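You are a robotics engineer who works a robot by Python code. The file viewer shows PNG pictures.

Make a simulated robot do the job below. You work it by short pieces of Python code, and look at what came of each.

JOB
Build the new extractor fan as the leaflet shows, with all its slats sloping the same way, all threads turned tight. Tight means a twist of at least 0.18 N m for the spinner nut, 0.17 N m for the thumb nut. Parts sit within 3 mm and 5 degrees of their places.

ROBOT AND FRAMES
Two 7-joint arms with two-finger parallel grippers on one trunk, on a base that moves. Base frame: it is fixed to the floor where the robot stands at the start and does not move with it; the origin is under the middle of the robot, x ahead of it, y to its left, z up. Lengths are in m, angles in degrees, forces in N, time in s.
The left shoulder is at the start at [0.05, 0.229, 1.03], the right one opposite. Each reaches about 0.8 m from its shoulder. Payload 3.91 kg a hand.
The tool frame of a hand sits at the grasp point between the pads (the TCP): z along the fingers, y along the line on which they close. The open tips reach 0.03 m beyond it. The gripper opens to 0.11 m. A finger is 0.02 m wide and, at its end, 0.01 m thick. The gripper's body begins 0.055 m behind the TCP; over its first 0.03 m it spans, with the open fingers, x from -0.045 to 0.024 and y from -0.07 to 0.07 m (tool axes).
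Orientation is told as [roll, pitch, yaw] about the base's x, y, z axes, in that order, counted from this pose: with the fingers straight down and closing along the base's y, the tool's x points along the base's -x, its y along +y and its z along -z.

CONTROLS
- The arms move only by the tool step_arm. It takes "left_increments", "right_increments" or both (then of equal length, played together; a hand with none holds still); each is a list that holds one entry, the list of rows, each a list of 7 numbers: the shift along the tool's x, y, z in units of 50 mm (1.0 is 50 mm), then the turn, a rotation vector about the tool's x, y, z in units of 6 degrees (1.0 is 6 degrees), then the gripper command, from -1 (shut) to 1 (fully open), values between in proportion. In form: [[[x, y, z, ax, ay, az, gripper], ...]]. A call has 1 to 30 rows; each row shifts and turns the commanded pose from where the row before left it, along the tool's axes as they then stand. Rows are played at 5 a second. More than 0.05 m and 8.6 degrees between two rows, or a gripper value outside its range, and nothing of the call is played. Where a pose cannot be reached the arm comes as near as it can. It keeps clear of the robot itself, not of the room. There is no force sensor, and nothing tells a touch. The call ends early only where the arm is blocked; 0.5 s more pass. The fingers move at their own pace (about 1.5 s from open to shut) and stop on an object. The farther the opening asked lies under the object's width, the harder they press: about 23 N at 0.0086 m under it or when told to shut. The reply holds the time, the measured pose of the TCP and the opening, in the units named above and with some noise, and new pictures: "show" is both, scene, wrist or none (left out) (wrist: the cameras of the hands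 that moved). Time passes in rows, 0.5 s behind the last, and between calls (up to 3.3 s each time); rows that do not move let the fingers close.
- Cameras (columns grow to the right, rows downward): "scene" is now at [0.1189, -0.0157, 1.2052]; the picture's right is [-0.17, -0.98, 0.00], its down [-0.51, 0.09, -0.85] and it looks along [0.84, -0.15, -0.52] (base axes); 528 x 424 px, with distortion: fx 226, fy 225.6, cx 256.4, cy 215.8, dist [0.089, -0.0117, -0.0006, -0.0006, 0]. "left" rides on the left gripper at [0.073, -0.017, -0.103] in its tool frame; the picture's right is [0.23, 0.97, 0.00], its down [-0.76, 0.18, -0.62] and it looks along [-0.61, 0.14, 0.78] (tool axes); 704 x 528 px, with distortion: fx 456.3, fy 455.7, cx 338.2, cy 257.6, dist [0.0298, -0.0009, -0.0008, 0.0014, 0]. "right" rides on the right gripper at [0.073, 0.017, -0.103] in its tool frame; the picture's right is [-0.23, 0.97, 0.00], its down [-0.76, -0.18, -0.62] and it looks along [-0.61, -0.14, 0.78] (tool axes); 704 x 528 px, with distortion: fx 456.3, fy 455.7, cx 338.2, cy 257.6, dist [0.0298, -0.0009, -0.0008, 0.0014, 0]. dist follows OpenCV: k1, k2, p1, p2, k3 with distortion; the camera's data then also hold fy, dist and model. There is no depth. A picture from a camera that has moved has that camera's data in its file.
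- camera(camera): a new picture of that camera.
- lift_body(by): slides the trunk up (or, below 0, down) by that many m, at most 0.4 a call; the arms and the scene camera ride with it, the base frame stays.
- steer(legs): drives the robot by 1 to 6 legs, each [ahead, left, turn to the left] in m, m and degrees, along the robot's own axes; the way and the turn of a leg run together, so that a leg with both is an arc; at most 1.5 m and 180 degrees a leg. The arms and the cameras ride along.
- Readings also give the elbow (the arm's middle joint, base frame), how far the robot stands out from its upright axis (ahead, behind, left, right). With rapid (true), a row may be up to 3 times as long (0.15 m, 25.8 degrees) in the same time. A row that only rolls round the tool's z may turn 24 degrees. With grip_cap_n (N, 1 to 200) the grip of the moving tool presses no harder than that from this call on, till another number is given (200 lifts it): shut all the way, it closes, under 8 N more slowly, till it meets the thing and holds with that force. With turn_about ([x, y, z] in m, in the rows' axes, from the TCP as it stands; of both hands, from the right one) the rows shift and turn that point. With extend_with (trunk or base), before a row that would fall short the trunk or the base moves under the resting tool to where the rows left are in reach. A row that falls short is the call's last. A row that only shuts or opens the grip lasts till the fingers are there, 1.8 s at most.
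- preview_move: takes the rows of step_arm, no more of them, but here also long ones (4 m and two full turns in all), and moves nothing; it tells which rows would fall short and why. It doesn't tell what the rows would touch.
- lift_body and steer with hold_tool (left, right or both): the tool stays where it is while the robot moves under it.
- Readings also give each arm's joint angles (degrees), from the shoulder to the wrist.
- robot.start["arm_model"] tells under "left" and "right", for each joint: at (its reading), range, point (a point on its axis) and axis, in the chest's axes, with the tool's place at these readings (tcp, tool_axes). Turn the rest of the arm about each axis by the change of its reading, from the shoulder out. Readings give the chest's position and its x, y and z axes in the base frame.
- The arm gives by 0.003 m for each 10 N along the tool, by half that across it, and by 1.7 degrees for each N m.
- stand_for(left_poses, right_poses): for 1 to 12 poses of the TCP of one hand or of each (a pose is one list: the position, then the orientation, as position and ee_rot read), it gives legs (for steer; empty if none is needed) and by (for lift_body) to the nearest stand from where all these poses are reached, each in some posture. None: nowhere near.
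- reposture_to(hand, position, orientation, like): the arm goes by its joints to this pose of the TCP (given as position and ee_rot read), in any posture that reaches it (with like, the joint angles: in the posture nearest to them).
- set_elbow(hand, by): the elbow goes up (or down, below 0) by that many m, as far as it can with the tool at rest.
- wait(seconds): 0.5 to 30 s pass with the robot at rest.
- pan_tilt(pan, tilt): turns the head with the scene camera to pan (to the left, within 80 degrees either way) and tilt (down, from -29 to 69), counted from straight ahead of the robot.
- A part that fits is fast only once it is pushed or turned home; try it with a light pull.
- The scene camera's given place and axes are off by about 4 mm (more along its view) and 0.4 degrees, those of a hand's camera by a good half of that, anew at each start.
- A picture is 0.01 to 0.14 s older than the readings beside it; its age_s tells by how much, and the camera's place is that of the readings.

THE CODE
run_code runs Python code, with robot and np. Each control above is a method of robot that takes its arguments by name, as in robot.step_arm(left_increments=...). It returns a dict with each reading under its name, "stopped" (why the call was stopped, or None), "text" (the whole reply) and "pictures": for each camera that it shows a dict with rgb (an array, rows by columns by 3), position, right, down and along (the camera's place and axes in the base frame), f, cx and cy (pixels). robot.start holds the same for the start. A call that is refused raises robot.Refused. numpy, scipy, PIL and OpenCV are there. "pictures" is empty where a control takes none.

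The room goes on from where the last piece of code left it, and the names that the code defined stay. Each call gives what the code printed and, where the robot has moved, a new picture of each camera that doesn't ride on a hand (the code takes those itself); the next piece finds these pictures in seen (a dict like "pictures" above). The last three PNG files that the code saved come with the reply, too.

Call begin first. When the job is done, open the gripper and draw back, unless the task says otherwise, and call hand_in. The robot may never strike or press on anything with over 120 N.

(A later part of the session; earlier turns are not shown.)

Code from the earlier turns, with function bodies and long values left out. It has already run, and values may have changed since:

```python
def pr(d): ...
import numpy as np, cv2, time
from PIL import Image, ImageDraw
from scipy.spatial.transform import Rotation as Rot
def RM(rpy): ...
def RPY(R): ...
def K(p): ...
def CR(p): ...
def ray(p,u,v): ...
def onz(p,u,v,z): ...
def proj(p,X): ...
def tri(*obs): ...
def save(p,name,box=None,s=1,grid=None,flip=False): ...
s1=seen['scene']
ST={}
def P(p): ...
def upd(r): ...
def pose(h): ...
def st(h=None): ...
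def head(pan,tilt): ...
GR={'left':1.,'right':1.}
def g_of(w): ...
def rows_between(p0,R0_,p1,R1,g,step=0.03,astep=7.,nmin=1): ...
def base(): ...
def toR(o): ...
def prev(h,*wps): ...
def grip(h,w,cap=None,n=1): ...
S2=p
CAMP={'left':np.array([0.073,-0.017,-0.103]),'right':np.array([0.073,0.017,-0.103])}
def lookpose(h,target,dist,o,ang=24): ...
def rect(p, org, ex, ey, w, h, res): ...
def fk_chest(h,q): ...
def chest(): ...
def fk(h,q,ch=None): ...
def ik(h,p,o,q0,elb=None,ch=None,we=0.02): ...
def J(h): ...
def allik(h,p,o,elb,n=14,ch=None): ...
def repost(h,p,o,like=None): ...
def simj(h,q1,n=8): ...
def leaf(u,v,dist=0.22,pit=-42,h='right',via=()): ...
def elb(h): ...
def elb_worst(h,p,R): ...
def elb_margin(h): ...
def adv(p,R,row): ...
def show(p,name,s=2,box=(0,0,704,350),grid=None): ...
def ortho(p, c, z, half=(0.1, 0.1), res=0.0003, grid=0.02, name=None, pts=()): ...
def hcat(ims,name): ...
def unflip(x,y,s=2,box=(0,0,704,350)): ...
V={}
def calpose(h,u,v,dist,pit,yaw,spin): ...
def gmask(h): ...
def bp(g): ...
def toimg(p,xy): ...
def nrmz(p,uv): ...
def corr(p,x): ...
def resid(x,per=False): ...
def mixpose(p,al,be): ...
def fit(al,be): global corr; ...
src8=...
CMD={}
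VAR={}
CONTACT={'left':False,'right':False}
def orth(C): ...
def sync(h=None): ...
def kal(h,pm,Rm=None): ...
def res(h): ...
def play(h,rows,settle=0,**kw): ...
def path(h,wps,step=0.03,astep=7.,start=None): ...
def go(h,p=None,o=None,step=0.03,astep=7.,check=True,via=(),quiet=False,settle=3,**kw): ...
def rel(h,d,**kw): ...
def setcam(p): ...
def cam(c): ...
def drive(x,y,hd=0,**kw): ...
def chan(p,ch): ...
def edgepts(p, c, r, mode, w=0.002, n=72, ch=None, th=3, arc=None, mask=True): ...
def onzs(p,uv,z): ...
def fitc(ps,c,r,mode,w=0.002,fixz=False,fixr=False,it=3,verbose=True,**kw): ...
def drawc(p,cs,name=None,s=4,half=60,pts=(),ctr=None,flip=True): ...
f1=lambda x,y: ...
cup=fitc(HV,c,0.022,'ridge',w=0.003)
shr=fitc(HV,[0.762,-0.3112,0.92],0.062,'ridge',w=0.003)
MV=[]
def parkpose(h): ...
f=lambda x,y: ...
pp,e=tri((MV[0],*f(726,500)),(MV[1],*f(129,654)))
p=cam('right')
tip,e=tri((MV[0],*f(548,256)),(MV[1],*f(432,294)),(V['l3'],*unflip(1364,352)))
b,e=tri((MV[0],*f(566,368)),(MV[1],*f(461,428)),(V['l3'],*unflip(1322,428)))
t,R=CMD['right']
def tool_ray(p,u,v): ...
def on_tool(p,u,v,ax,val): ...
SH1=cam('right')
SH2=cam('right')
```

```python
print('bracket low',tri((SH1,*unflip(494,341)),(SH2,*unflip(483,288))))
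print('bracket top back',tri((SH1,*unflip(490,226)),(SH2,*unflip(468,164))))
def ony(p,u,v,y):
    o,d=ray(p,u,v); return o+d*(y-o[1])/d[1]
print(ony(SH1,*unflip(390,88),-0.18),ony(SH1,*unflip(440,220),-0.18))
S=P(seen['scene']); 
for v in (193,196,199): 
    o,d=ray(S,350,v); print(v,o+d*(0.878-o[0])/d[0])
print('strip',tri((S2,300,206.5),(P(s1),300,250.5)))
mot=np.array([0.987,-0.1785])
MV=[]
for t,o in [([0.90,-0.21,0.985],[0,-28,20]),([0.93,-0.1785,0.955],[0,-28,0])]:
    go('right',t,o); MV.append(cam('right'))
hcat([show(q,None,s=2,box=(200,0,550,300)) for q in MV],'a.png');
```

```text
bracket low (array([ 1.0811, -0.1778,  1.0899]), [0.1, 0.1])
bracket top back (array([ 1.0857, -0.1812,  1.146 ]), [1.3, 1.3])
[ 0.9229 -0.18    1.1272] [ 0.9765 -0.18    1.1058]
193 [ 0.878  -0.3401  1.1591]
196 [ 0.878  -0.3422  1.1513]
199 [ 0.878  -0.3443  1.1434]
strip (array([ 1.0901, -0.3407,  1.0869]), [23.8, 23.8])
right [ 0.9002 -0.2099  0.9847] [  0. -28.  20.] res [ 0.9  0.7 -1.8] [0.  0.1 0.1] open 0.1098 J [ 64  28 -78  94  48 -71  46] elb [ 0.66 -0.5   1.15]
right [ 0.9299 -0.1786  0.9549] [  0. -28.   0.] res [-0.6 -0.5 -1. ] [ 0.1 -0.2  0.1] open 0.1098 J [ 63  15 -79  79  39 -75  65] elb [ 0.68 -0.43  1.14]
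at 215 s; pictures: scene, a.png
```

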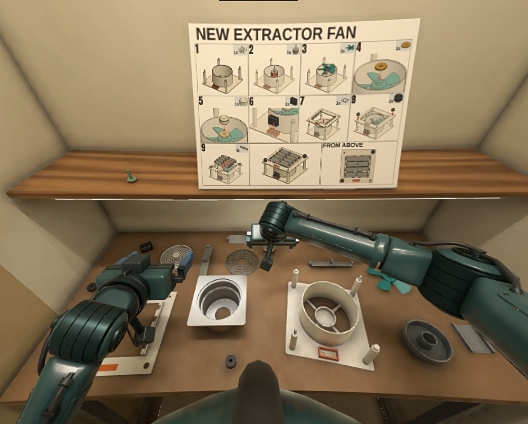

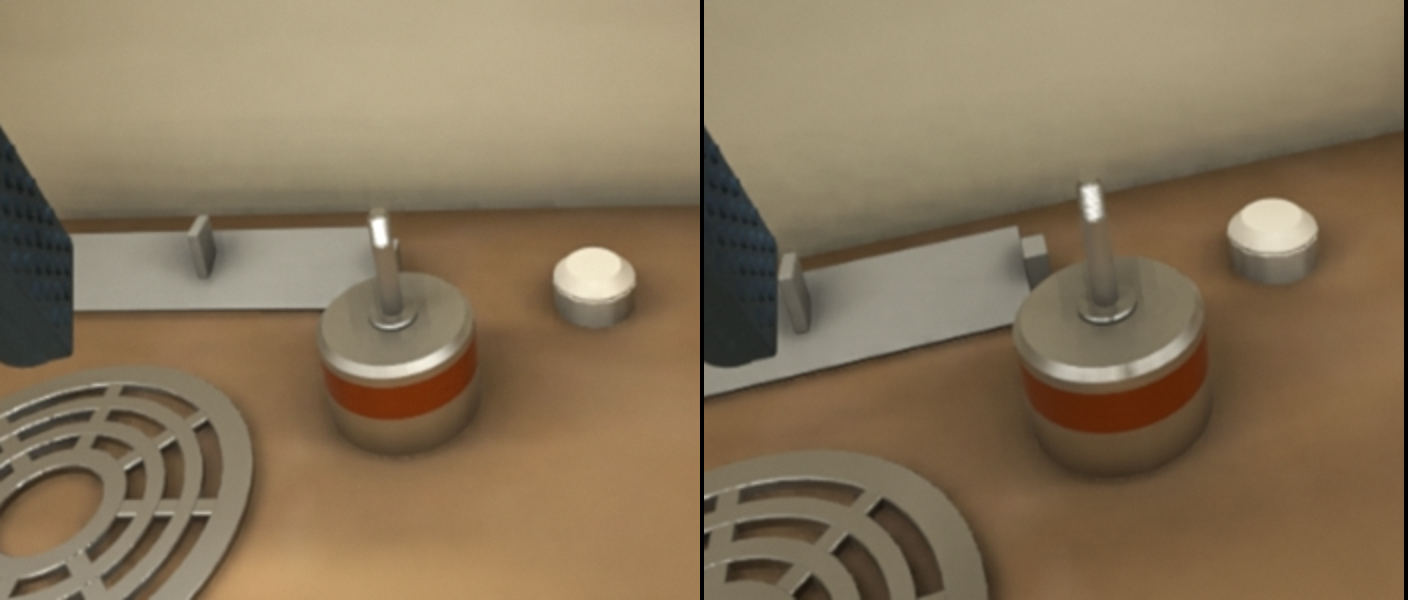

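```python
S=P(seen['scene']); t,R=CMD['right']; w=t-0.19*R[:,2]; print(w,proj(S,w),np.linalg.norm(w-S['position']))
im=save(S,None,box=(235,180,335,280),s=6); d=ImageDraw.Draw(im); u,v=(proj(S,w)-[235,180]+.5)*6
dep=(w-S['position'])@S['along']
for r_ in(0.04,0.05): rr=226*r_/dep*6; d.ellipse([u-rr,v-rr,u+rr,v+rr],outline=(255,0,0))
im.save('b.png')
m1=fitc(MV,[0.987,-0.1785,0.874],0.0215,1,ch=[1,-1,0],arc=(0,75),w=0.004,th=2)
m2=fitc(MV,[0.987,-0.1785,0.863],0.0215,-1,ch=[1,-1,0],arc=(0,75),w=0.004,th=2)
f=lambda x,y:unflip(x,y,2,(200,0,550,300))
print(tri((MV[0],*f(378,212)),(MV[1],*f(1089-704,185))), onz(MV[1],*f(1089-704,185),0.9122))
hcat([drawc(p,[m1,m2,[m1[0],m1[1],0.849,m1[3]],[m1[0],m1[1],0.881,0.02]],s=3,half=80,pts=[[m1[0],m1[1],0.912]]) for p in MV],'a.png');
```

```text
[ 0.8405 -0.1787  1.1224] [274.1047 218.1371] 0.48529981022574836
circle [ 0.9875 -0.1779  0.873   0.0215] n [30, 30] mad 0.1
circle [ 0.9876 -0.1779  0.8624  0.022 ] n [30, 30] mad 0.07
(array([ 0.9882, -0.178 ,  0.9116]), [0.7, 0.7]) [ 0.9858 -0.1779  0.9122]
at 215 s; pictures: b.png, a.png
```

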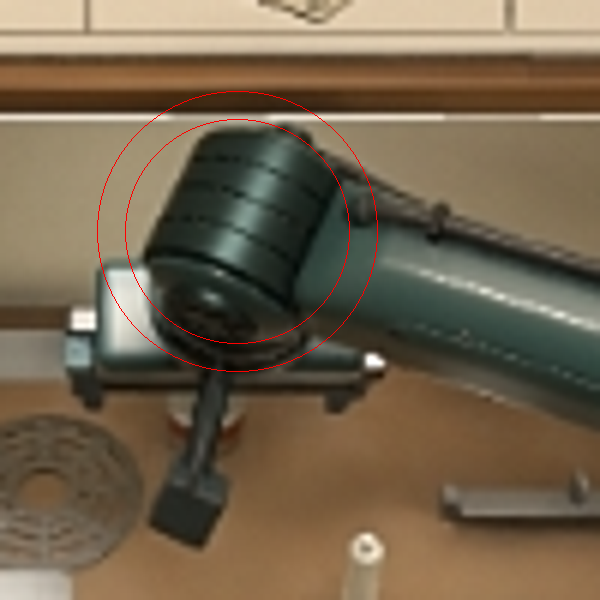

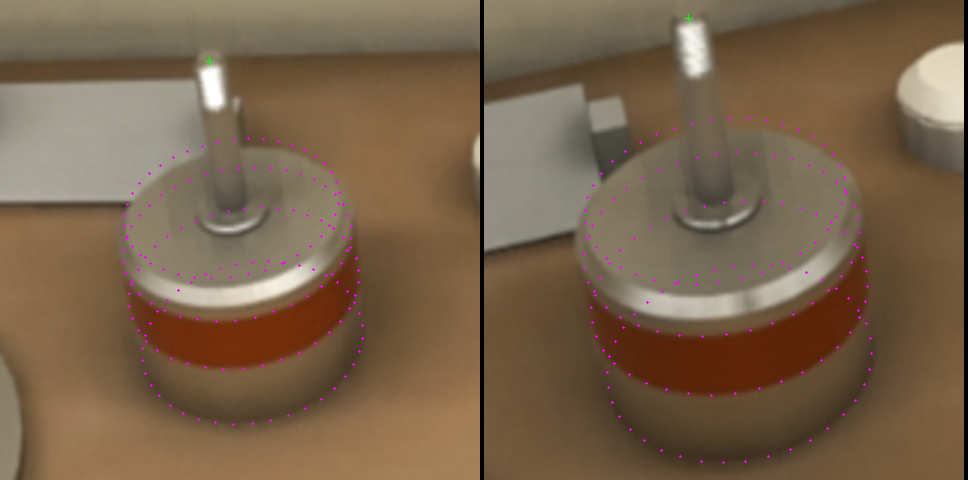

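```python
src10 = r'''
def dshelf(q):
    d=np.hypot(max(0.878-q[0],0),max(1.144-q[2],q[2]-1.162,0))
    zb=1.144-max(0,q[0]-0.89)*0.29-0.008
    for yb in(-0.18,0.30,-0.66):
        d=min(d,np.linalg.norm([max(0.90-q[0],0),max(abs(q[1]-yb)-0.004,0),max((zb-q[2])*0.96,q[2]-1.144,0)]))
    return d
def clear(h,t,R,w=None):
    w=ST[h+'_opening']/2+0.016 if w is None else w
    out={'shelf':dshelf(t-0.19*R[:,2])-0.048}
    body=[t+R@np.array([x,y,z]) for x in(-.045,.024) for y in(-.072,.072) for z in(-.055,-.10)]
    fing=[t+R@np.array([x,y,z]) for x in(-.01,.01) for y,z in((w-.006,.03),(-w+.006,.03),(w,0),(-w,0))]
    camb=[t+R@(CAMP[h]+np.array([x,y,z])) for x in(-.0,.035) for y in(-.02,.02) for z in(-.03,.012)]
    al=np.array(body+fing+camb)
    out['shelf']=min(out['shelf'],min(dshelf(q) for q in al)-0.003)
    out['wall']=min(1.08-al[:,0].max(),0.358-al[:,1].max(),al[:,1].min()+0.724)
    out['table']=min([q[2]-0.849 for q in al if q[0]>0.6]+[1])
    return out
_go=go
def go(h,p=None,o=None,via=(),safe=True,**kw):
    if safe:
        rows,p1,R1=path(h,list(via)+[(p,o)],0.015,5); a,A=CMD[h]; c0=clear(h,a,A)
        for row in rows:
            a,A=adv(a,A,row); c=clear(h,a,A)
            for k in c:
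                if c[k]<0 and c[k]<c0[k]-1e-4: raise RuntimeError('clearance %s %.4f at %s'%(k,c[k],a))
    o_='left' if h=='right' else 'right'
    if elb_margin(o_)<0.02 and not CONTACT[o_]: upd(robot.set_elbow(hand=o_,by=-0.08)); print('idle elbow lowered',elb(o_))
    return _go(h,p,o,via=via,**kw)
def tip2tcp(tipc,o): return np.array(tipc)-0.03*toR(o)[:,2]
def grip(h,w,cap=None,n=2):
    GR[h]=g_of(w); kw={} if cap is None else {'grip_cap_n':cap}
    r=play(h,[[0,0,0,0,0,0,GR[h]]]*n,**kw); print(h,'opening',ST[h+'_opening'],'res',res(h)[0].round(1)); return r
'''
open('h10.py','w').write(src10); exec(src10)
rel('right',[0,0,-0.015])
grip('right',0.07)
O=[0,-28,0]; tg=tip2tcp([0.9872+0.003,-0.1779,0.868],O)
go('right',tg,O,step=0.012); p=cam('right'); show(p,'a.png'); print(clear('right',*CMD['right']))
fitc([p],[0.987,-0.1785,0.873],0.0217,1,ch=[1,-1,0],arc=(0,60),w=0.003,th=2,fixz=True,fixr=True);
```

```text
right [ 0.9299 -0.1785  0.9397] [  0.1 -28.1   0. ] res [ 0.3  0.5 -0.6] [ 0.1 -0.1  0.1] open 0.1098 J [ 62  15 -79  77  38 -73  65] elb [ 0.68 -0.43  1.13]
right opening 0.0699 res [ 0.3  0.5 -0.6]
right [ 0.9761 -0.1779  0.8944] [  0. -28.   0.] res [-0.5 -0.2 -1.1] [ 0.1 -0.2  0.2] open 0.0699 J [ 60   7 -79  56  38 -62  56] elb [ 0.68 -0.39  1.13]
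{'shelf': np.float64(0.024158564393010215), 'wall': np.float64(0.08102007328681415), 'table': np.float64(0.014211792208104312)}
circle [ 0.9873 -0.1771  0.873   0.0217] n [24] mad 0.08
at 219 s; pictures: scene, a.png
```

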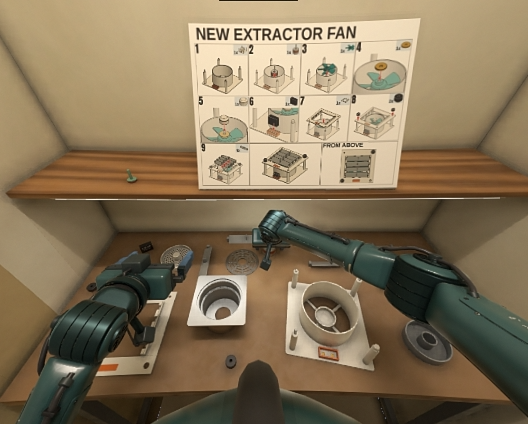

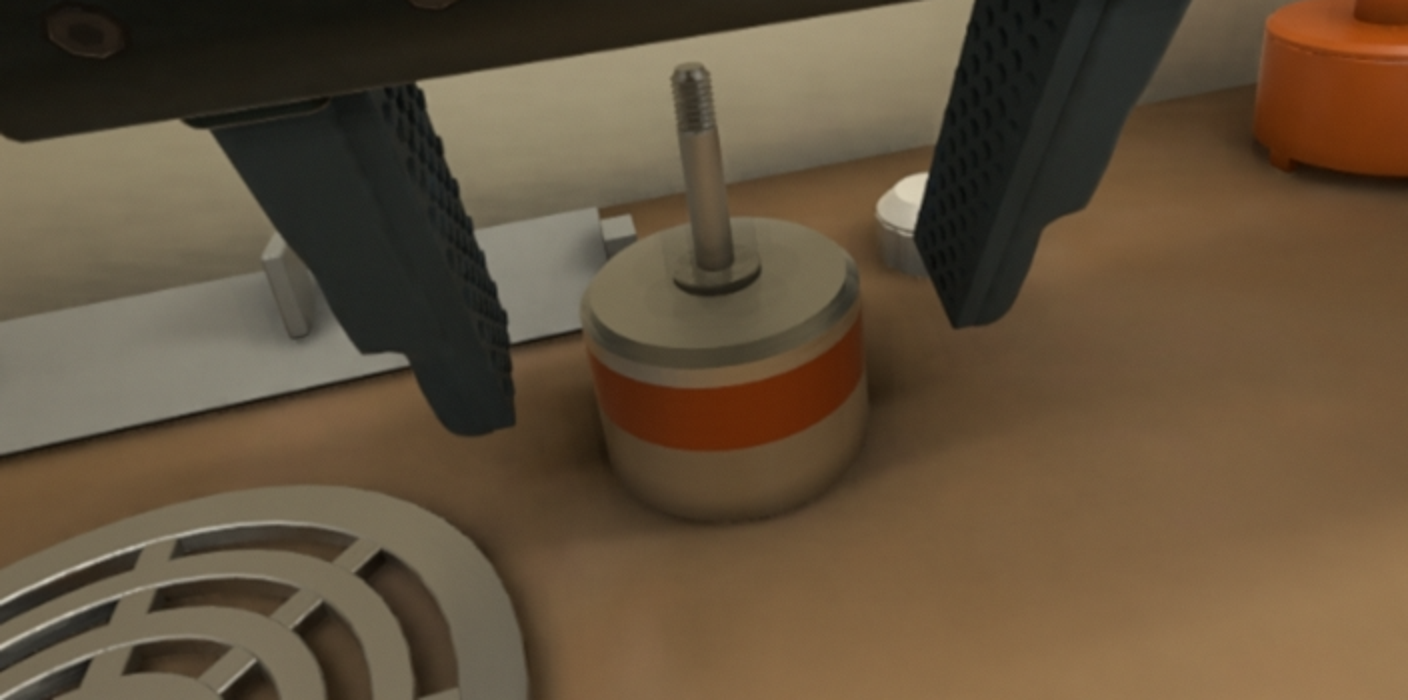

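```python
rel('right',[0,0.0006,0],quiet=True)
grip('right',0.0); p0=cam('right')
a=fitc([p0],[0.987,-0.1775,0.873],0.0217,1,ch=[1,-1,0],arc=(0,55),w=0.003,th=2,fixz=True,fixr=True)
b=fitc([p0],[0.987,-0.1775,0.8624],0.0218,-1,ch=[1,-1,0],arc=(0,55),w=0.003,th=2,fixz=True,fixr=True)
t,R=p0['est']; MOFF=np.array([(a[0]+b[0])/2,(a[1]+b[1])/2,0.849])-t; print('motor bottom rel tcp',MOFF)
rel('right',[0,0,0.012],step=0.006)
go('right',[0.86,-0.178,0.985],via=[([0.92,-0.178,0.935],None)],step=0.02)
go('right',[0.7622-MOFF[0],-0.3113-MOFF[1],0.985],step=0.02)
p=cam('right'); hcat([show(p0,None,s=2,box=(200,0,550,330)),show(p,None,s=2,box=(200,0,550,330))],'a.png')
save(p,'b.png',box=(330,270,390,330),s=12,flip=True);
```

```text
right opening 0.0433 res [0.6 0.2 0.1]
circle [ 0.9866 -0.1776  0.873   0.0217] n [22] mad 0.06
circle [ 0.9862 -0.1775  0.8624  0.0218] n [22] mad 0.06
motor bottom rel tcp [ 0.0101 -0.0004 -0.0453]
right [ 0.9762 -0.1773  0.9063] [  0.1 -28.    0. ] res [ 0.4 -0.2 -0.6] [0.1 0.1 0. ] open 0.0433 J [ 61   7 -78  57  39 -64  56] elb [ 0.68 -0.39  1.13]
right [ 0.8601 -0.1781  0.985 ] [  0.1 -28.    0. ] res [ 0.7 -0.7 -0.2] [0.1 0.1 0. ] open 0.0433 J [ 62  21 -79  99  38 -86  74] elb [ 0.67 -0.46  1.14]
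right [ 0.7523 -0.3109  0.9848] [  0.1 -28.    0. ] res [ 1.  -0.1 -1.1] [0.1 0.1 0. ] open 0.0433 J [ 54  52 -79 131  35 -85  78] elb [ 0.58 -0.6   1.16]
at 228 s; pictures: scene, a.png, b.png
```

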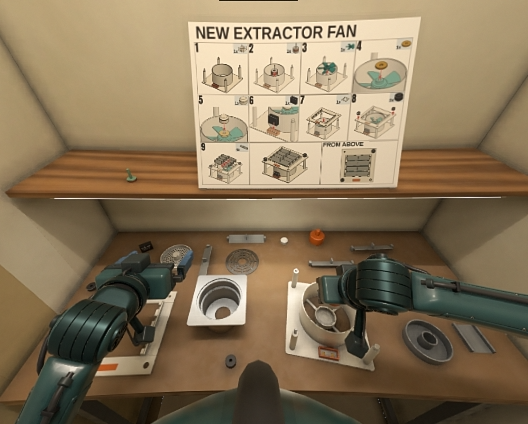

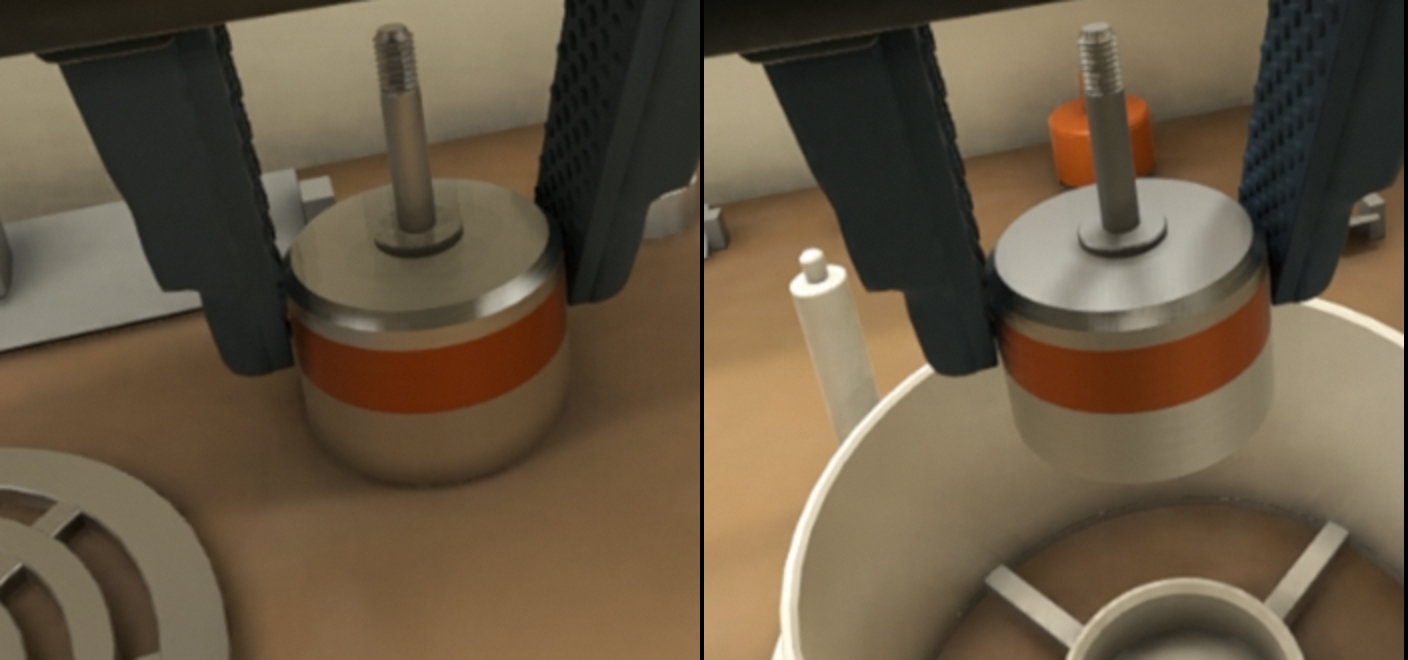

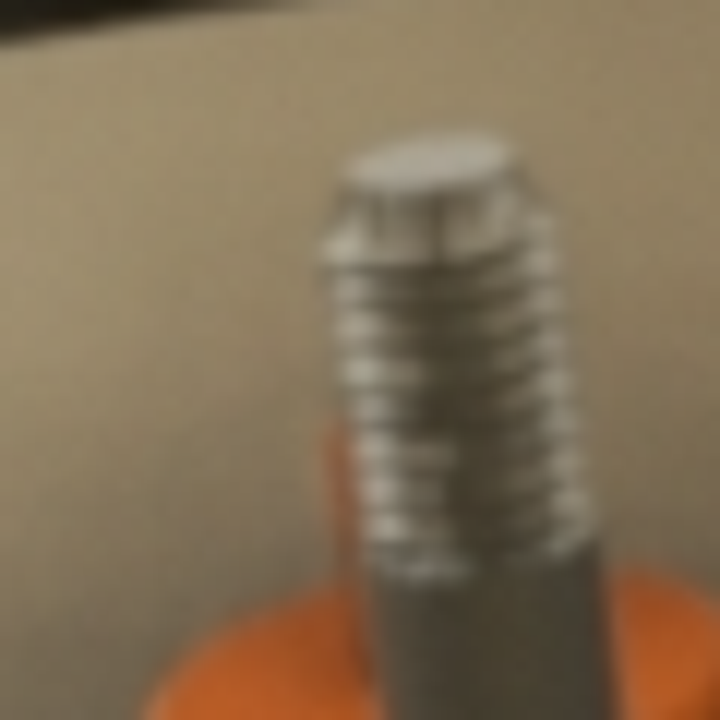

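```python
go('right',[0.7622-MOFF[0],-0.3113-MOFF[1],0.879-MOFF[2]],step=0.012)
p=cam('right'); t=p['est'][0]; dz=t[2]+MOFF[2]-0.849
a=fitc([p],[0.7622,-0.3113,0.873+dz],0.0217,1,ch=[1,-1,0],arc=(0,55),w=0.003,th=2,fixz=True,fixr=True)
b=fitc([p],[0.7622,-0.3113,0.8624+dz],0.0218,-1,ch=[1,-1,0],arc=(0,55),w=0.003,th=2,fixz=True,fixr=True)
c=fitc([p],cup[:3],cup[3],'ridge',arc=(0,100),w=0.002,fixz=True,fixr=True)
s_=fitc([p],shr[:3],shr[3],'ridge',w=0.002,fixz=True,fixr=True)
drawc(p,[c,a,b,s_],'a.png',s=3,half=150);
```

```text
right [ 0.7521 -0.3109  0.9244] [  0.1 -28.    0. ] res [-0.2  0.2  0.3] [0.1 0.1 0. ] open 0.0433 J [ 49  50 -83 125  27 -78  79] elb [ 0.57 -0.6   1.13]
circle [ 0.7624 -0.3114  0.9034  0.0217] n [22] mad 0.06
circle [ 0.7619 -0.3113  0.8928  0.0218] n [22] mad 0.04
circle [ 0.7619 -0.3102  0.864   0.0242] n [5] mad 0.03
circle [ 0.7616 -0.3111  0.9188  0.0632] n [28] mad 0.24
at 229 s; pictures: scene, a.png
```

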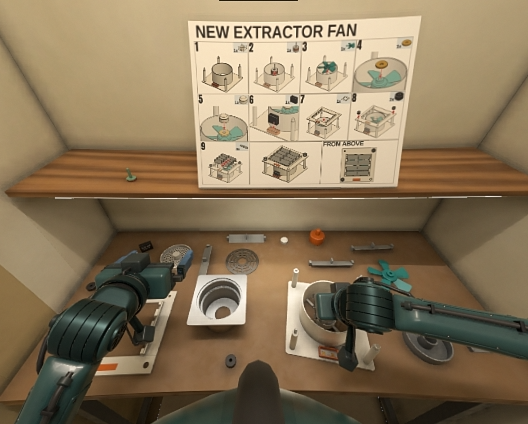

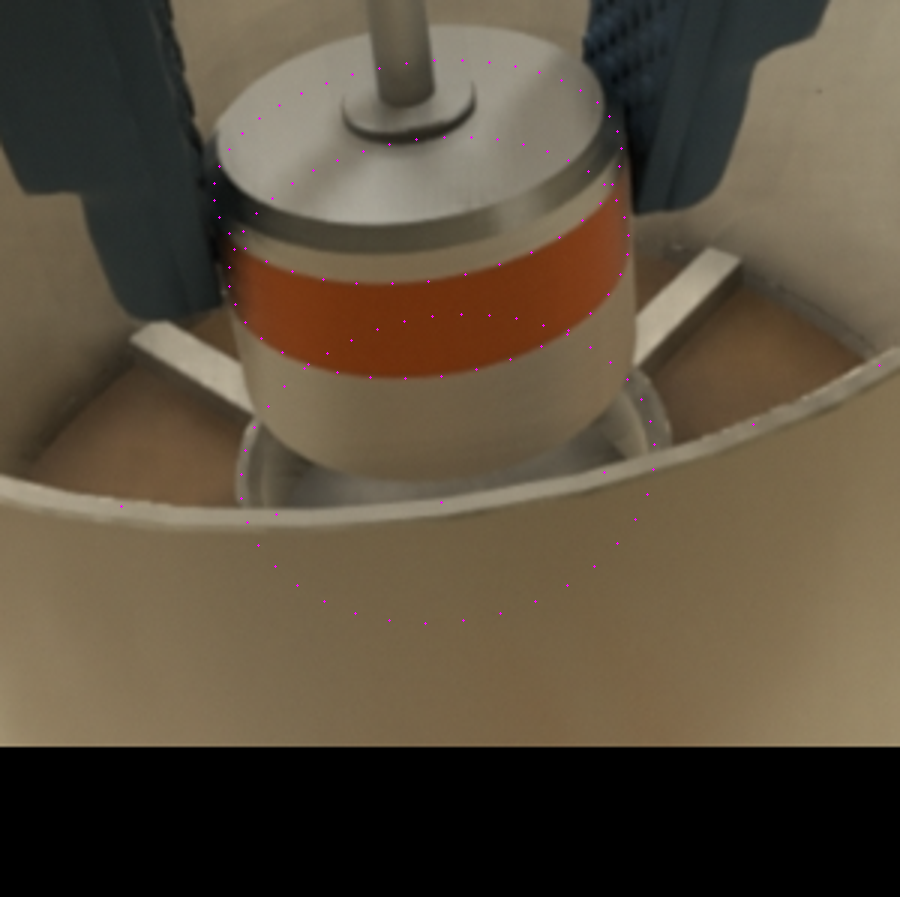

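```python
def lag(h):
    p=cam(h); e=(p['tcp'][0]+p['tcp2'][0])/2-CMD[h][0]; ea=np.degrees(Rot.from_matrix(p['tcp'][1]@CMD[h][1].T).as_rotvec())
    return p,e*1e3,ea
rel('right',[-0.0003,0,-0.012],step=0.006,quiet=True)
CONTACT['right']=True; L=[]
for k in range(5):
    rel('right',[0,0,-0.0035],step=0.002,quiet=True); p,e,ea=lag('right'); L.append(p)
    print('bottom cmd z',round(CMD['right'][0][2]+MOFF[2],4),'lag',e.round(1),ea.round(2),ST['right_opening'])
    if e[2]>2.5: break
hcat([show(q,None,s=2,box=(200,0,550,330)) for q in (L[0],L[-1])],'a.png');
```

```text
bottom cmd z 0.8636 lag [ 1.3 -0.6  0.7] [0.05 0.05 0.02] 0.0433
bottom cmd z 0.8601 lag [ 0.1  0.5 -0.1] [ 0.05 -0.15  0.02] 0.0433
bottom cmd z 0.8566 lag [0.3 0.  1.5] [ 0.05 -0.05  0.22] 0.0433
bottom cmd z 0.8531 lag [0.3 0.6 1.6] [ 0.05 -0.05  0.22] 0.0433
bottom cmd z 0.8496 lag [ 0.1 -0.5  2.1] [-0.04 -0.15  0.17] 0.0433
at 236 s; pictures: scene, a.png
```

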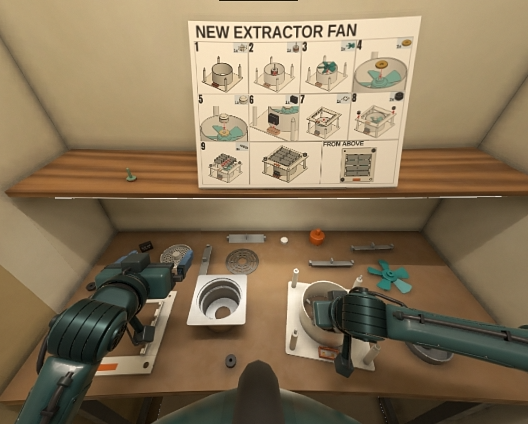

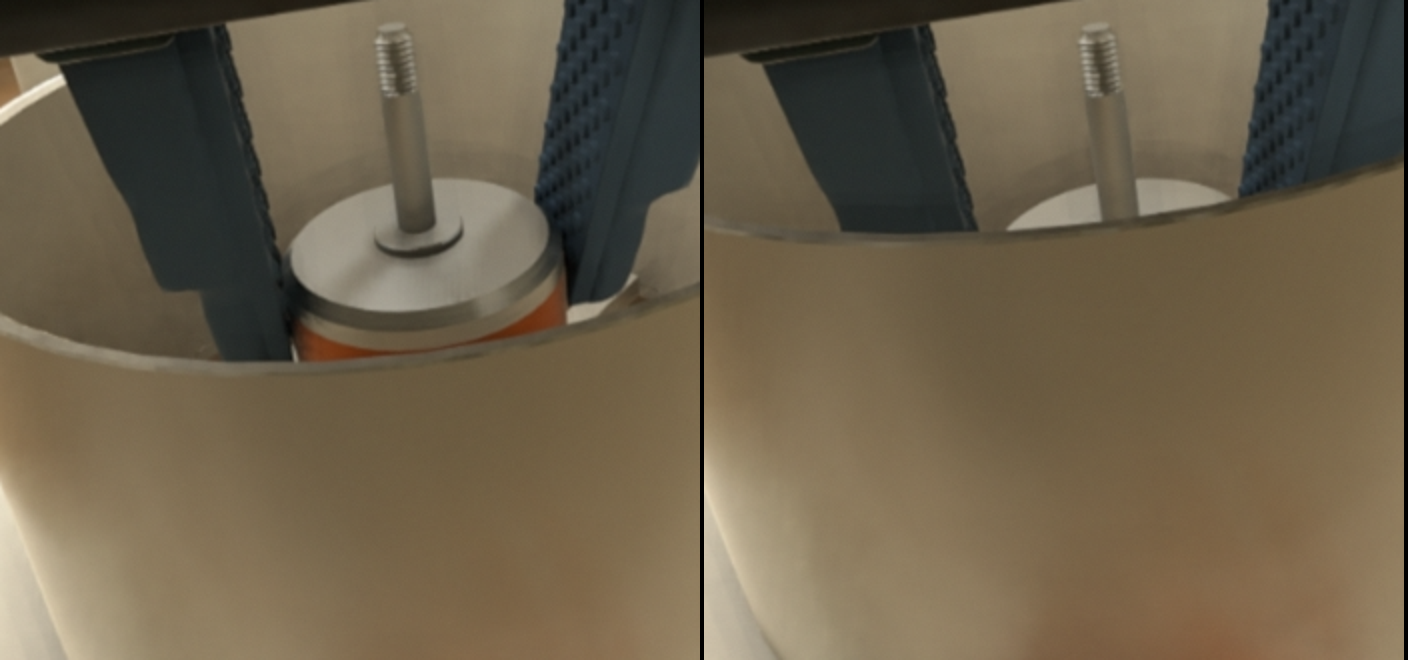

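```python
def rimrow(p,col=375):
    g=chan(p,[-1,0,1.3])[:,col-6:col+7].mean(1); return g
def rimz(p):
    # true camera shift, from the shroud rim
    q=dict(p); x=fitc([q],shr[:3],shr[3],-1,ch=[-1,0,1.5],arc=(0,35),w=0.006,n=360,fixz=True,fixr=True,th=0.5,verbose=False); return x
for k in range(2):
    rel('right',[0,0,-0.002],step=0.002,quiet=True); p,e,ea=lag('right'); L.append(p)
    print('bottom cmd z',round(CMD['right'][0][2]+MOFF[2],4),'lag',e.round(1),ea.round(2),ST['right_opening'])
for k in range(3):
    rel('right',[0,0,0.003],step=0.002,quiet=True); p,e,ea=lag('right'); L.append(p)
    print('bottom cmd z',round(CMD['right'][0][2]+MOFF[2],4),'lag',e.round(1),ea.round(2),ST['right_opening'])
hcat([show(q,None,s=3,box=(335,130,380,330)) for q in L],'a.png');
```

```text
bottom cmd z 0.8476 lag [ 0.3 -0.2  4.3] [-0.04 -0.25  0.17] 0.0433
bottom cmd z 0.8456 lag [0.6 0.3 6.8] [-0.04 -0.55 -0.03] 0.0433
bottom cmd z 0.8486 lag [0.6 0.3 3.8] [-0.04 -0.55 -0.03] 0.0433
bottom cmd z 0.8516 lag [-0.5 -0.8  0.4] [-0.04 -0.15 -0.03] 0.0433
bottom cmd z 0.8546 lag [ 0.2 -0.7 -0. ] [ 0.05 -0.05  0.12] 0.0433
at 242 s; pictures: scene, a.png
```

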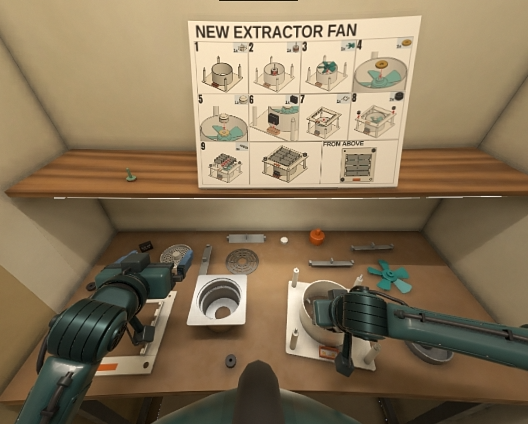

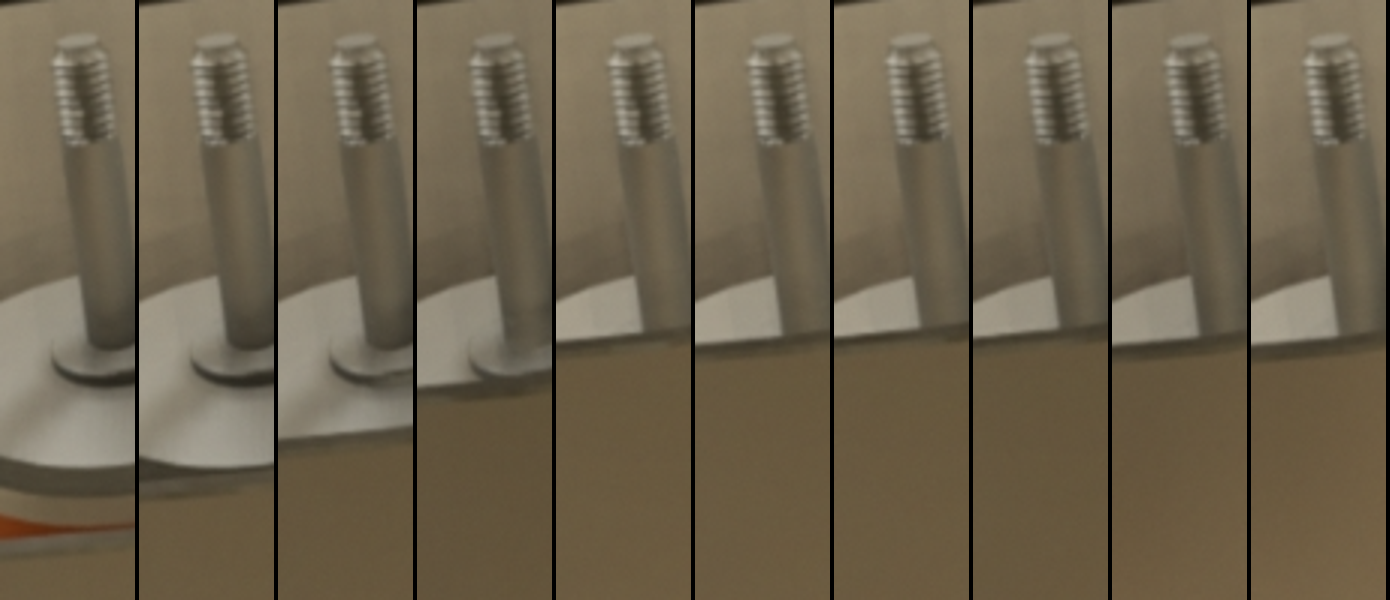

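```python
rel('right',[0,0,-0.003],step=0.0015,quiet=True)
grip('right',0.056); CONTACT['right']=False
go('right',[0.745,-0.3113,0.99],step=0.02)
grip('right',0.11)
HV2=[]
for yaw,z in [(40,1.0),(-40,1.0),(0,1.0)]:
    R=RM([0,0,yaw]); t=np.array([0.762,-0.311,z])+R@np.array([0.015,0,0])
    go('right',t,R,astep=8); HV2.append(cam('right'))
shr=fitc(HV2,shr[:3],shr[3],'ridge',w=0.003)
show(HV2[-1],'a.png');
```

```text
right opening 0.0561 res [ 0.5 -0.3  1.5]
right [ 0.745  -0.3114  0.9901] [  0.1 -28.    0. ] res [-0.4 -0.5  1.3] [-0.  -0.2 -0. ] open 0.0561 J [ 54  52 -78 133  35 -86  78] elb [ 0.58 -0.6   1.16]
right opening 0.1101 res [-0.5 -0.4  1.1]
right [ 0.7506 -0.3207  1.0001] [-0.   0.1 40. ] res [ 1.  -0.3  0.9] [-0.3  0.2 -0.1] open 0.1101 J [ 66  48 -78 116  73 -92  26] elb [ 0.61 -0.59  1.19]
right [ 0.7505 -0.3013  1.0001] [  0.   -0.1 -40. ] res [-0.   0.6  0.7] [-0.1 -0.2 -0.2] open 0.1101 J [ 62  44 -73 115  70 -96 108] elb [ 0.62 -0.57  1.17]
right [ 0.7471 -0.3111  1.0002] [-0.  0. -0.] res [ 0.8 -0.9  1.9] [-0.2  0.1 -0.1] open 0.1101 J [ 64  46 -75 116  72 -94  67] elb [ 0.61 -0.58  1.18]
circle [ 0.7609 -0.3122  0.9181  0.0633] n [60, 63, 62] mad 0.11
at 253 s; pictures: scene, a.png
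```

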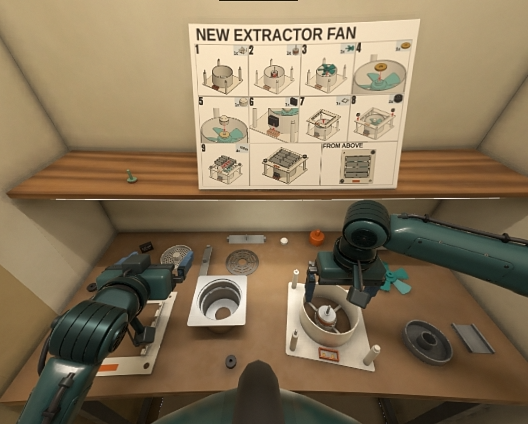

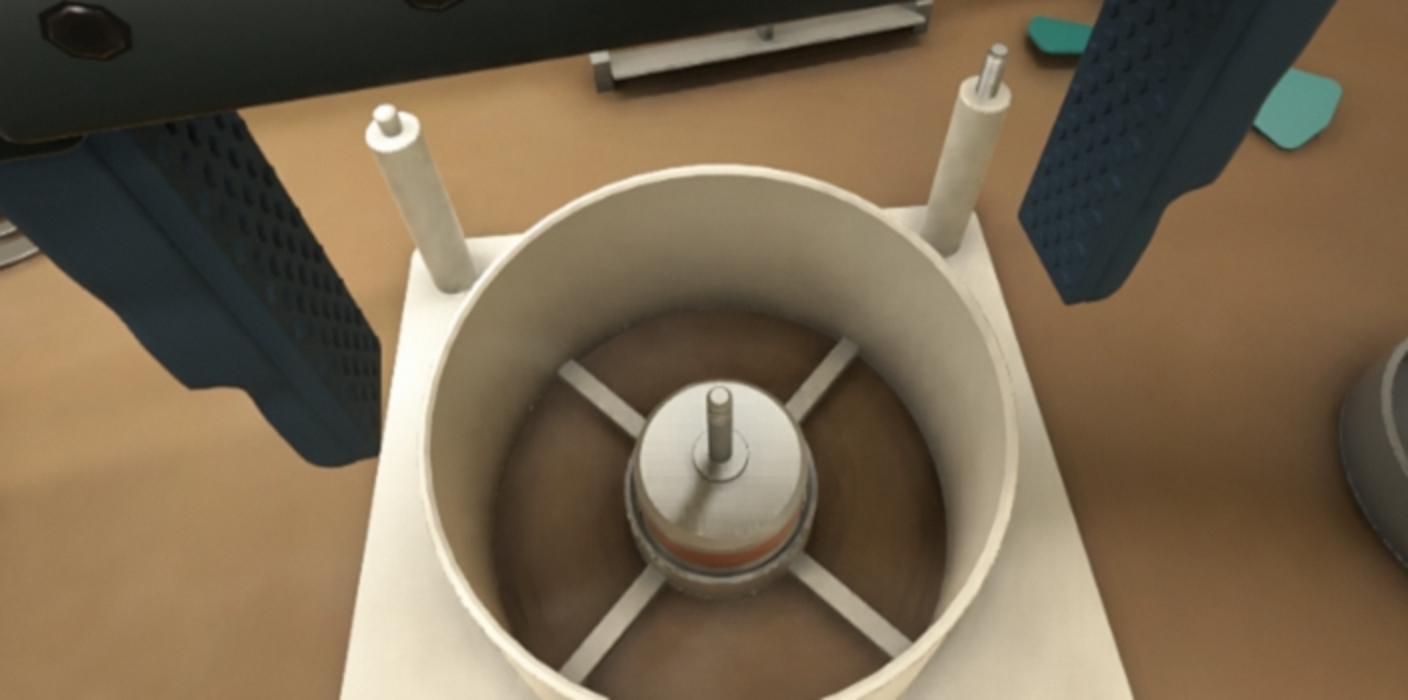

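```python
exec(src8[src8.index('def play'):src8.index('def path')].replace('moved*0.15','moved*0.6')); VAR['right'][0]+=0.4
sh=fitc(HV2,[shr[0],shr[1],0.9145],0.002,-1,w=0.0012,th=1,n=36)
hcat([drawc(p,[sh],s=8,half=25) for p in HV2],'c.png')
print(tri((V['r2'],*unflip(806,446)),(V['r3'],*unflip(1016,37))))
IV=[]
for t,o in [([0.83,-0.47,0.975],[0,-15,-25]),([0.83,-0.53,0.965],[0,-15,20])]:
    go('right',t,o); IV.append(cam('right'))
show(IV[0],'a.png',box=(120,0,600,300),s=2.5);show(IV[1],'b.png',box=(120,0,600,300),s=2.5);
```

```text
circle [ 0.7606 -0.3125  0.915   0.0018] n [34, 36, 36] mad 0.11
(array([ 0.8875, -0.5247,  0.8714]), [0.3, 0.3])
right [ 0.83   -0.4705  0.9757] [ -0. -15. -25.] res [ 0.  -0.5  0.7] [-0.   0.1 -0. ] open 0.1101 J [ 58  62 -71 106  60 -80  69] elb [ 0.55 -0.63  1.19]
right [ 0.83   -0.5294  0.9653] [  0. -15.  20.] res [-0.   0.3  0.1] [ 0.   0.1 -0.1] open 0.1101 J [ 19  44  -7  97  50 -94  -9] elb [ 0.5  -0.59  1.07]
at 263 s; pictures: scene, c.png, a.png, b.png
```

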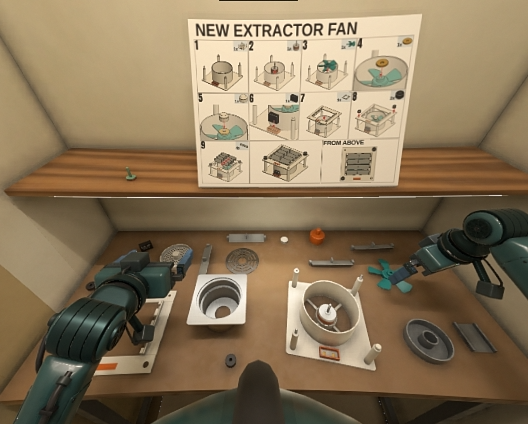

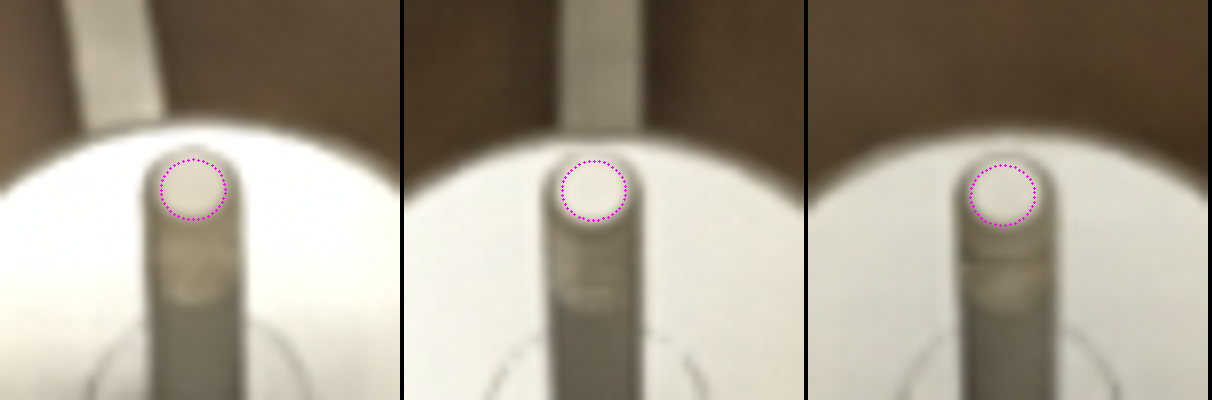

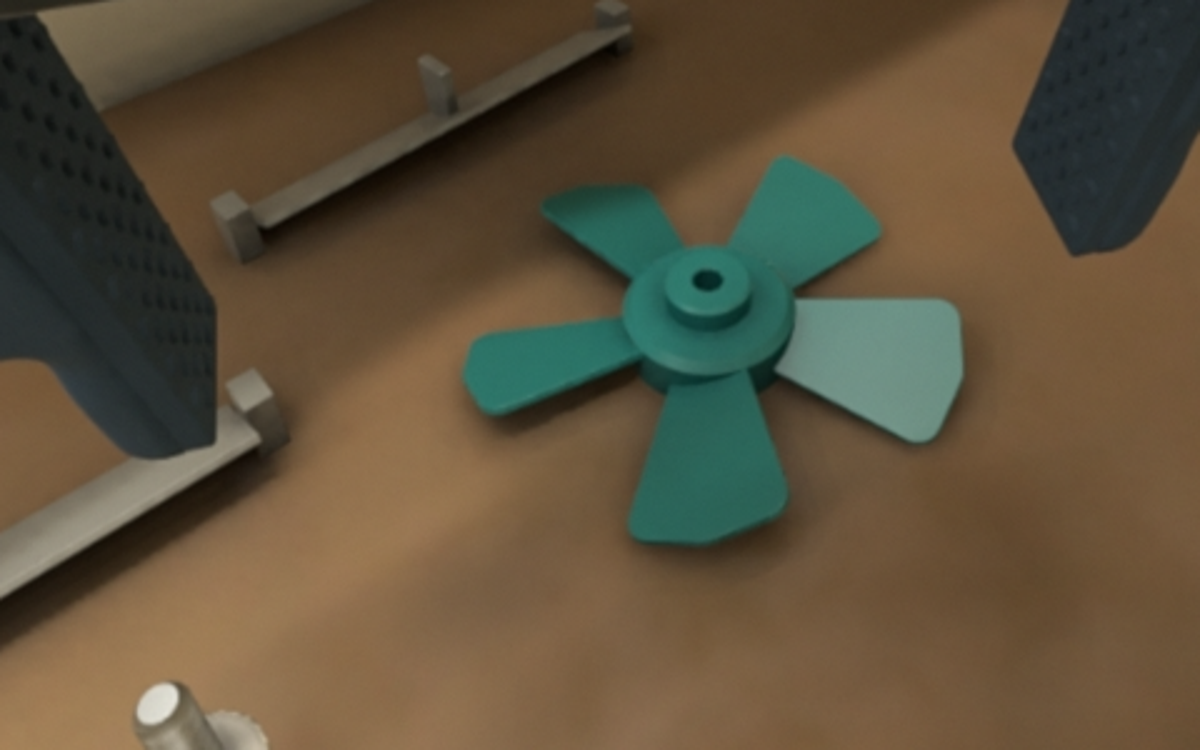

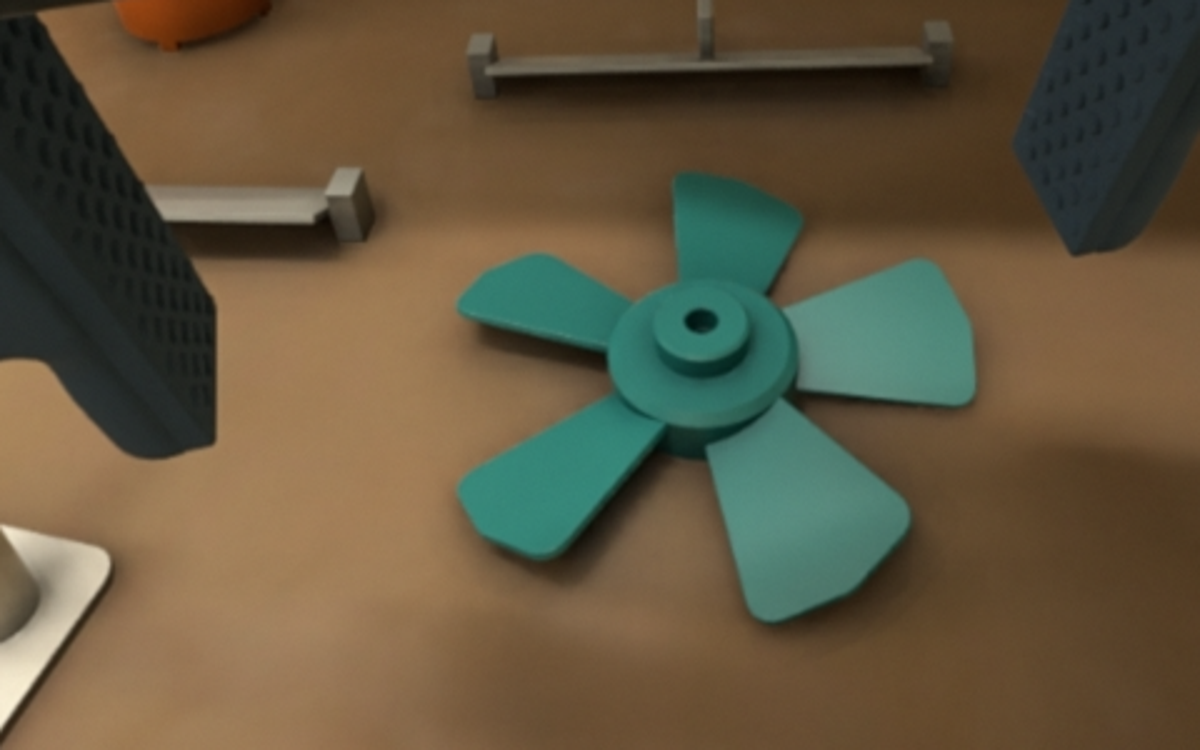

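```python
f=lambda x,y:unflip(x,y,2.5,(120,0,600,300))
h0,e=tri((IV[0],*f(707,280)),(IV[1],*f(701,320)),(V['r2'],*unflip(806,446))); print(h0,e)
hole=fitc(IV,h0,0.0032,1,w=0.0015,th=2,n=36)
boss=fitc(IV,hole[:3]-[0,0,.001],0.0088,-1,w=0.002,th=2,arc=(0,70),fixz=True)
bb=fitc(IV,[hole[0],hole[1],0.866],boss[3],1,w=0.002,th=2,arc=(0,60),fixr=True)
for a,b in [((948,300),(975,330)),((925,442),(972,400)),((786,500),(908,520)),((632,535),(765,620)),((785,156),(680,175))]: pass
print('blade',tri((IV[0],*f(925,441)),(IV[1],*f(768,621))),tri((IV[0],*f(957,304)),(IV[1],*f(908,515))))
hcat([drawc(p,[hole,boss,bb,[hole[0],hole[1],0.864,0.018],[hole[0],hole[1],0.849,0.018]],s=6,half=55) for p in IV],'a.png');
```

```text
[ 0.8901 -0.526   0.8697] [0.7, 0.4, 1.0]
circle [ 0.8901 -0.5265  0.87    0.0034] n [36, 36] mad 0.22
circle [ 0.8901 -0.5266  0.869   0.0097] n [28, 28] mad 0.27
circle [ 0.8901 -0.5266  0.8637  0.0097] n [24, 24] mad 0.22
blade (array([ 0.8383, -0.5418,  0.8513]), [0.2, 0.2]) (array([ 0.8514, -0.5657,  0.8657]), [0.2, 0.2])
at 263 s; pictures: a.png
```

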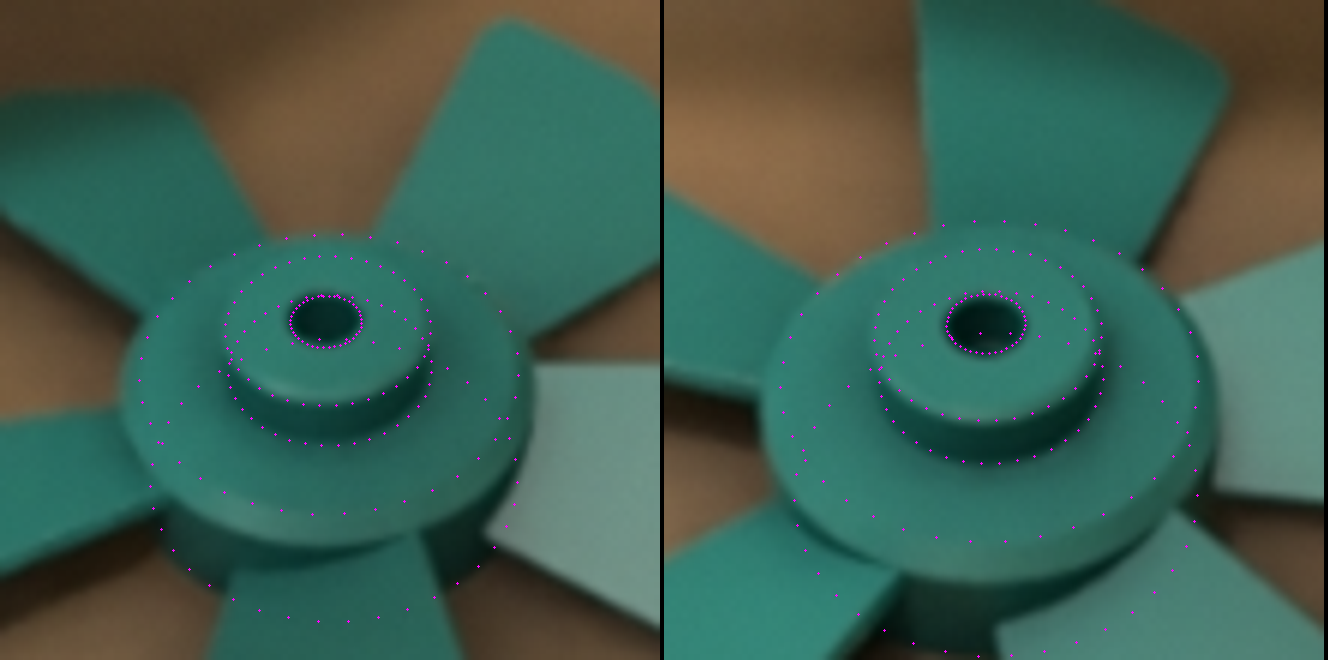

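```python
grip('right',0.04)
go('right',[0.8901,-0.5265,0.903],[0,0,0],via=[([0.83,-0.5265,0.915],[0,0,0])],step=0.02)
p=cam('right')
hole2=fitc([p],hole[:3],hole[3],1,w=0.0015,th=2,n=36,fixz=True)
drawc(p,[hole2],'a.png',s=4,half=110);
```

```text
right opening 0.0403 res [-0.1  0.   0.5]
Traceback (most recent call last):
  File "code46", line 3, in <module>
    go('right',[0.8901,-0.5265,0.903],[0,0,0],via=[([0.83,-0.5265,0.915],[0,0,0])],step=0.02)
    ~~^^^^^^^^^^^^^^^^^^^^^^^^^^^^^^^^^^^^^^^^^^^^^^^^^^^^^^^^^^^^^^^^^^^^^^^^^^^^^^^^^^^^^^^
RuntimeError: clearance shelf -0.0003 at [ 0.8661 -0.5265  0.9078]
at 264 s; pictures: scene
```

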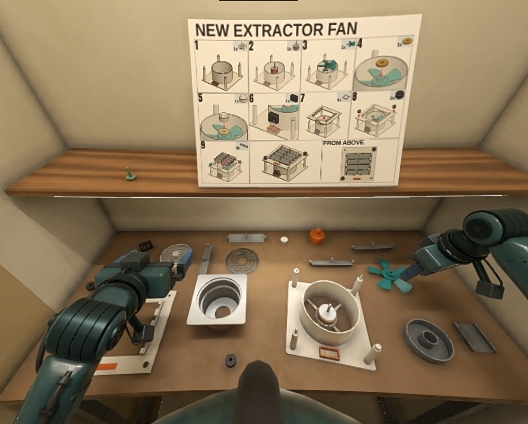

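```python
go('right',[0.8901,-0.5265,0.903],[0,0,0],via=[([0.825,-0.5265,0.92],[0,0,0]),([0.85,-0.5265,0.905],[0,0,0])],step=0.02)
p=cam('right')
hole2=fitc([p],hole[:3],hole[3],1,w=0.0015,th=2,n=36,fixz=True)
drawc(p,[hole2],'a.png',s=4,half=110);
```

```text
right [ 0.8905 -0.5266  0.9031] [0.  0.  0.1] res [ 0.7 -0.1  0.1] [0.1 0.  0.2] open 0.0403 J [ 39  31 -20  64  37 -97   2] elb [ 0.59 -0.52  1.07]
circle [ 0.8908 -0.5259  0.87    0.0035] n [36] mad 0.05
at 267 s; pictures: scene, a.png
```

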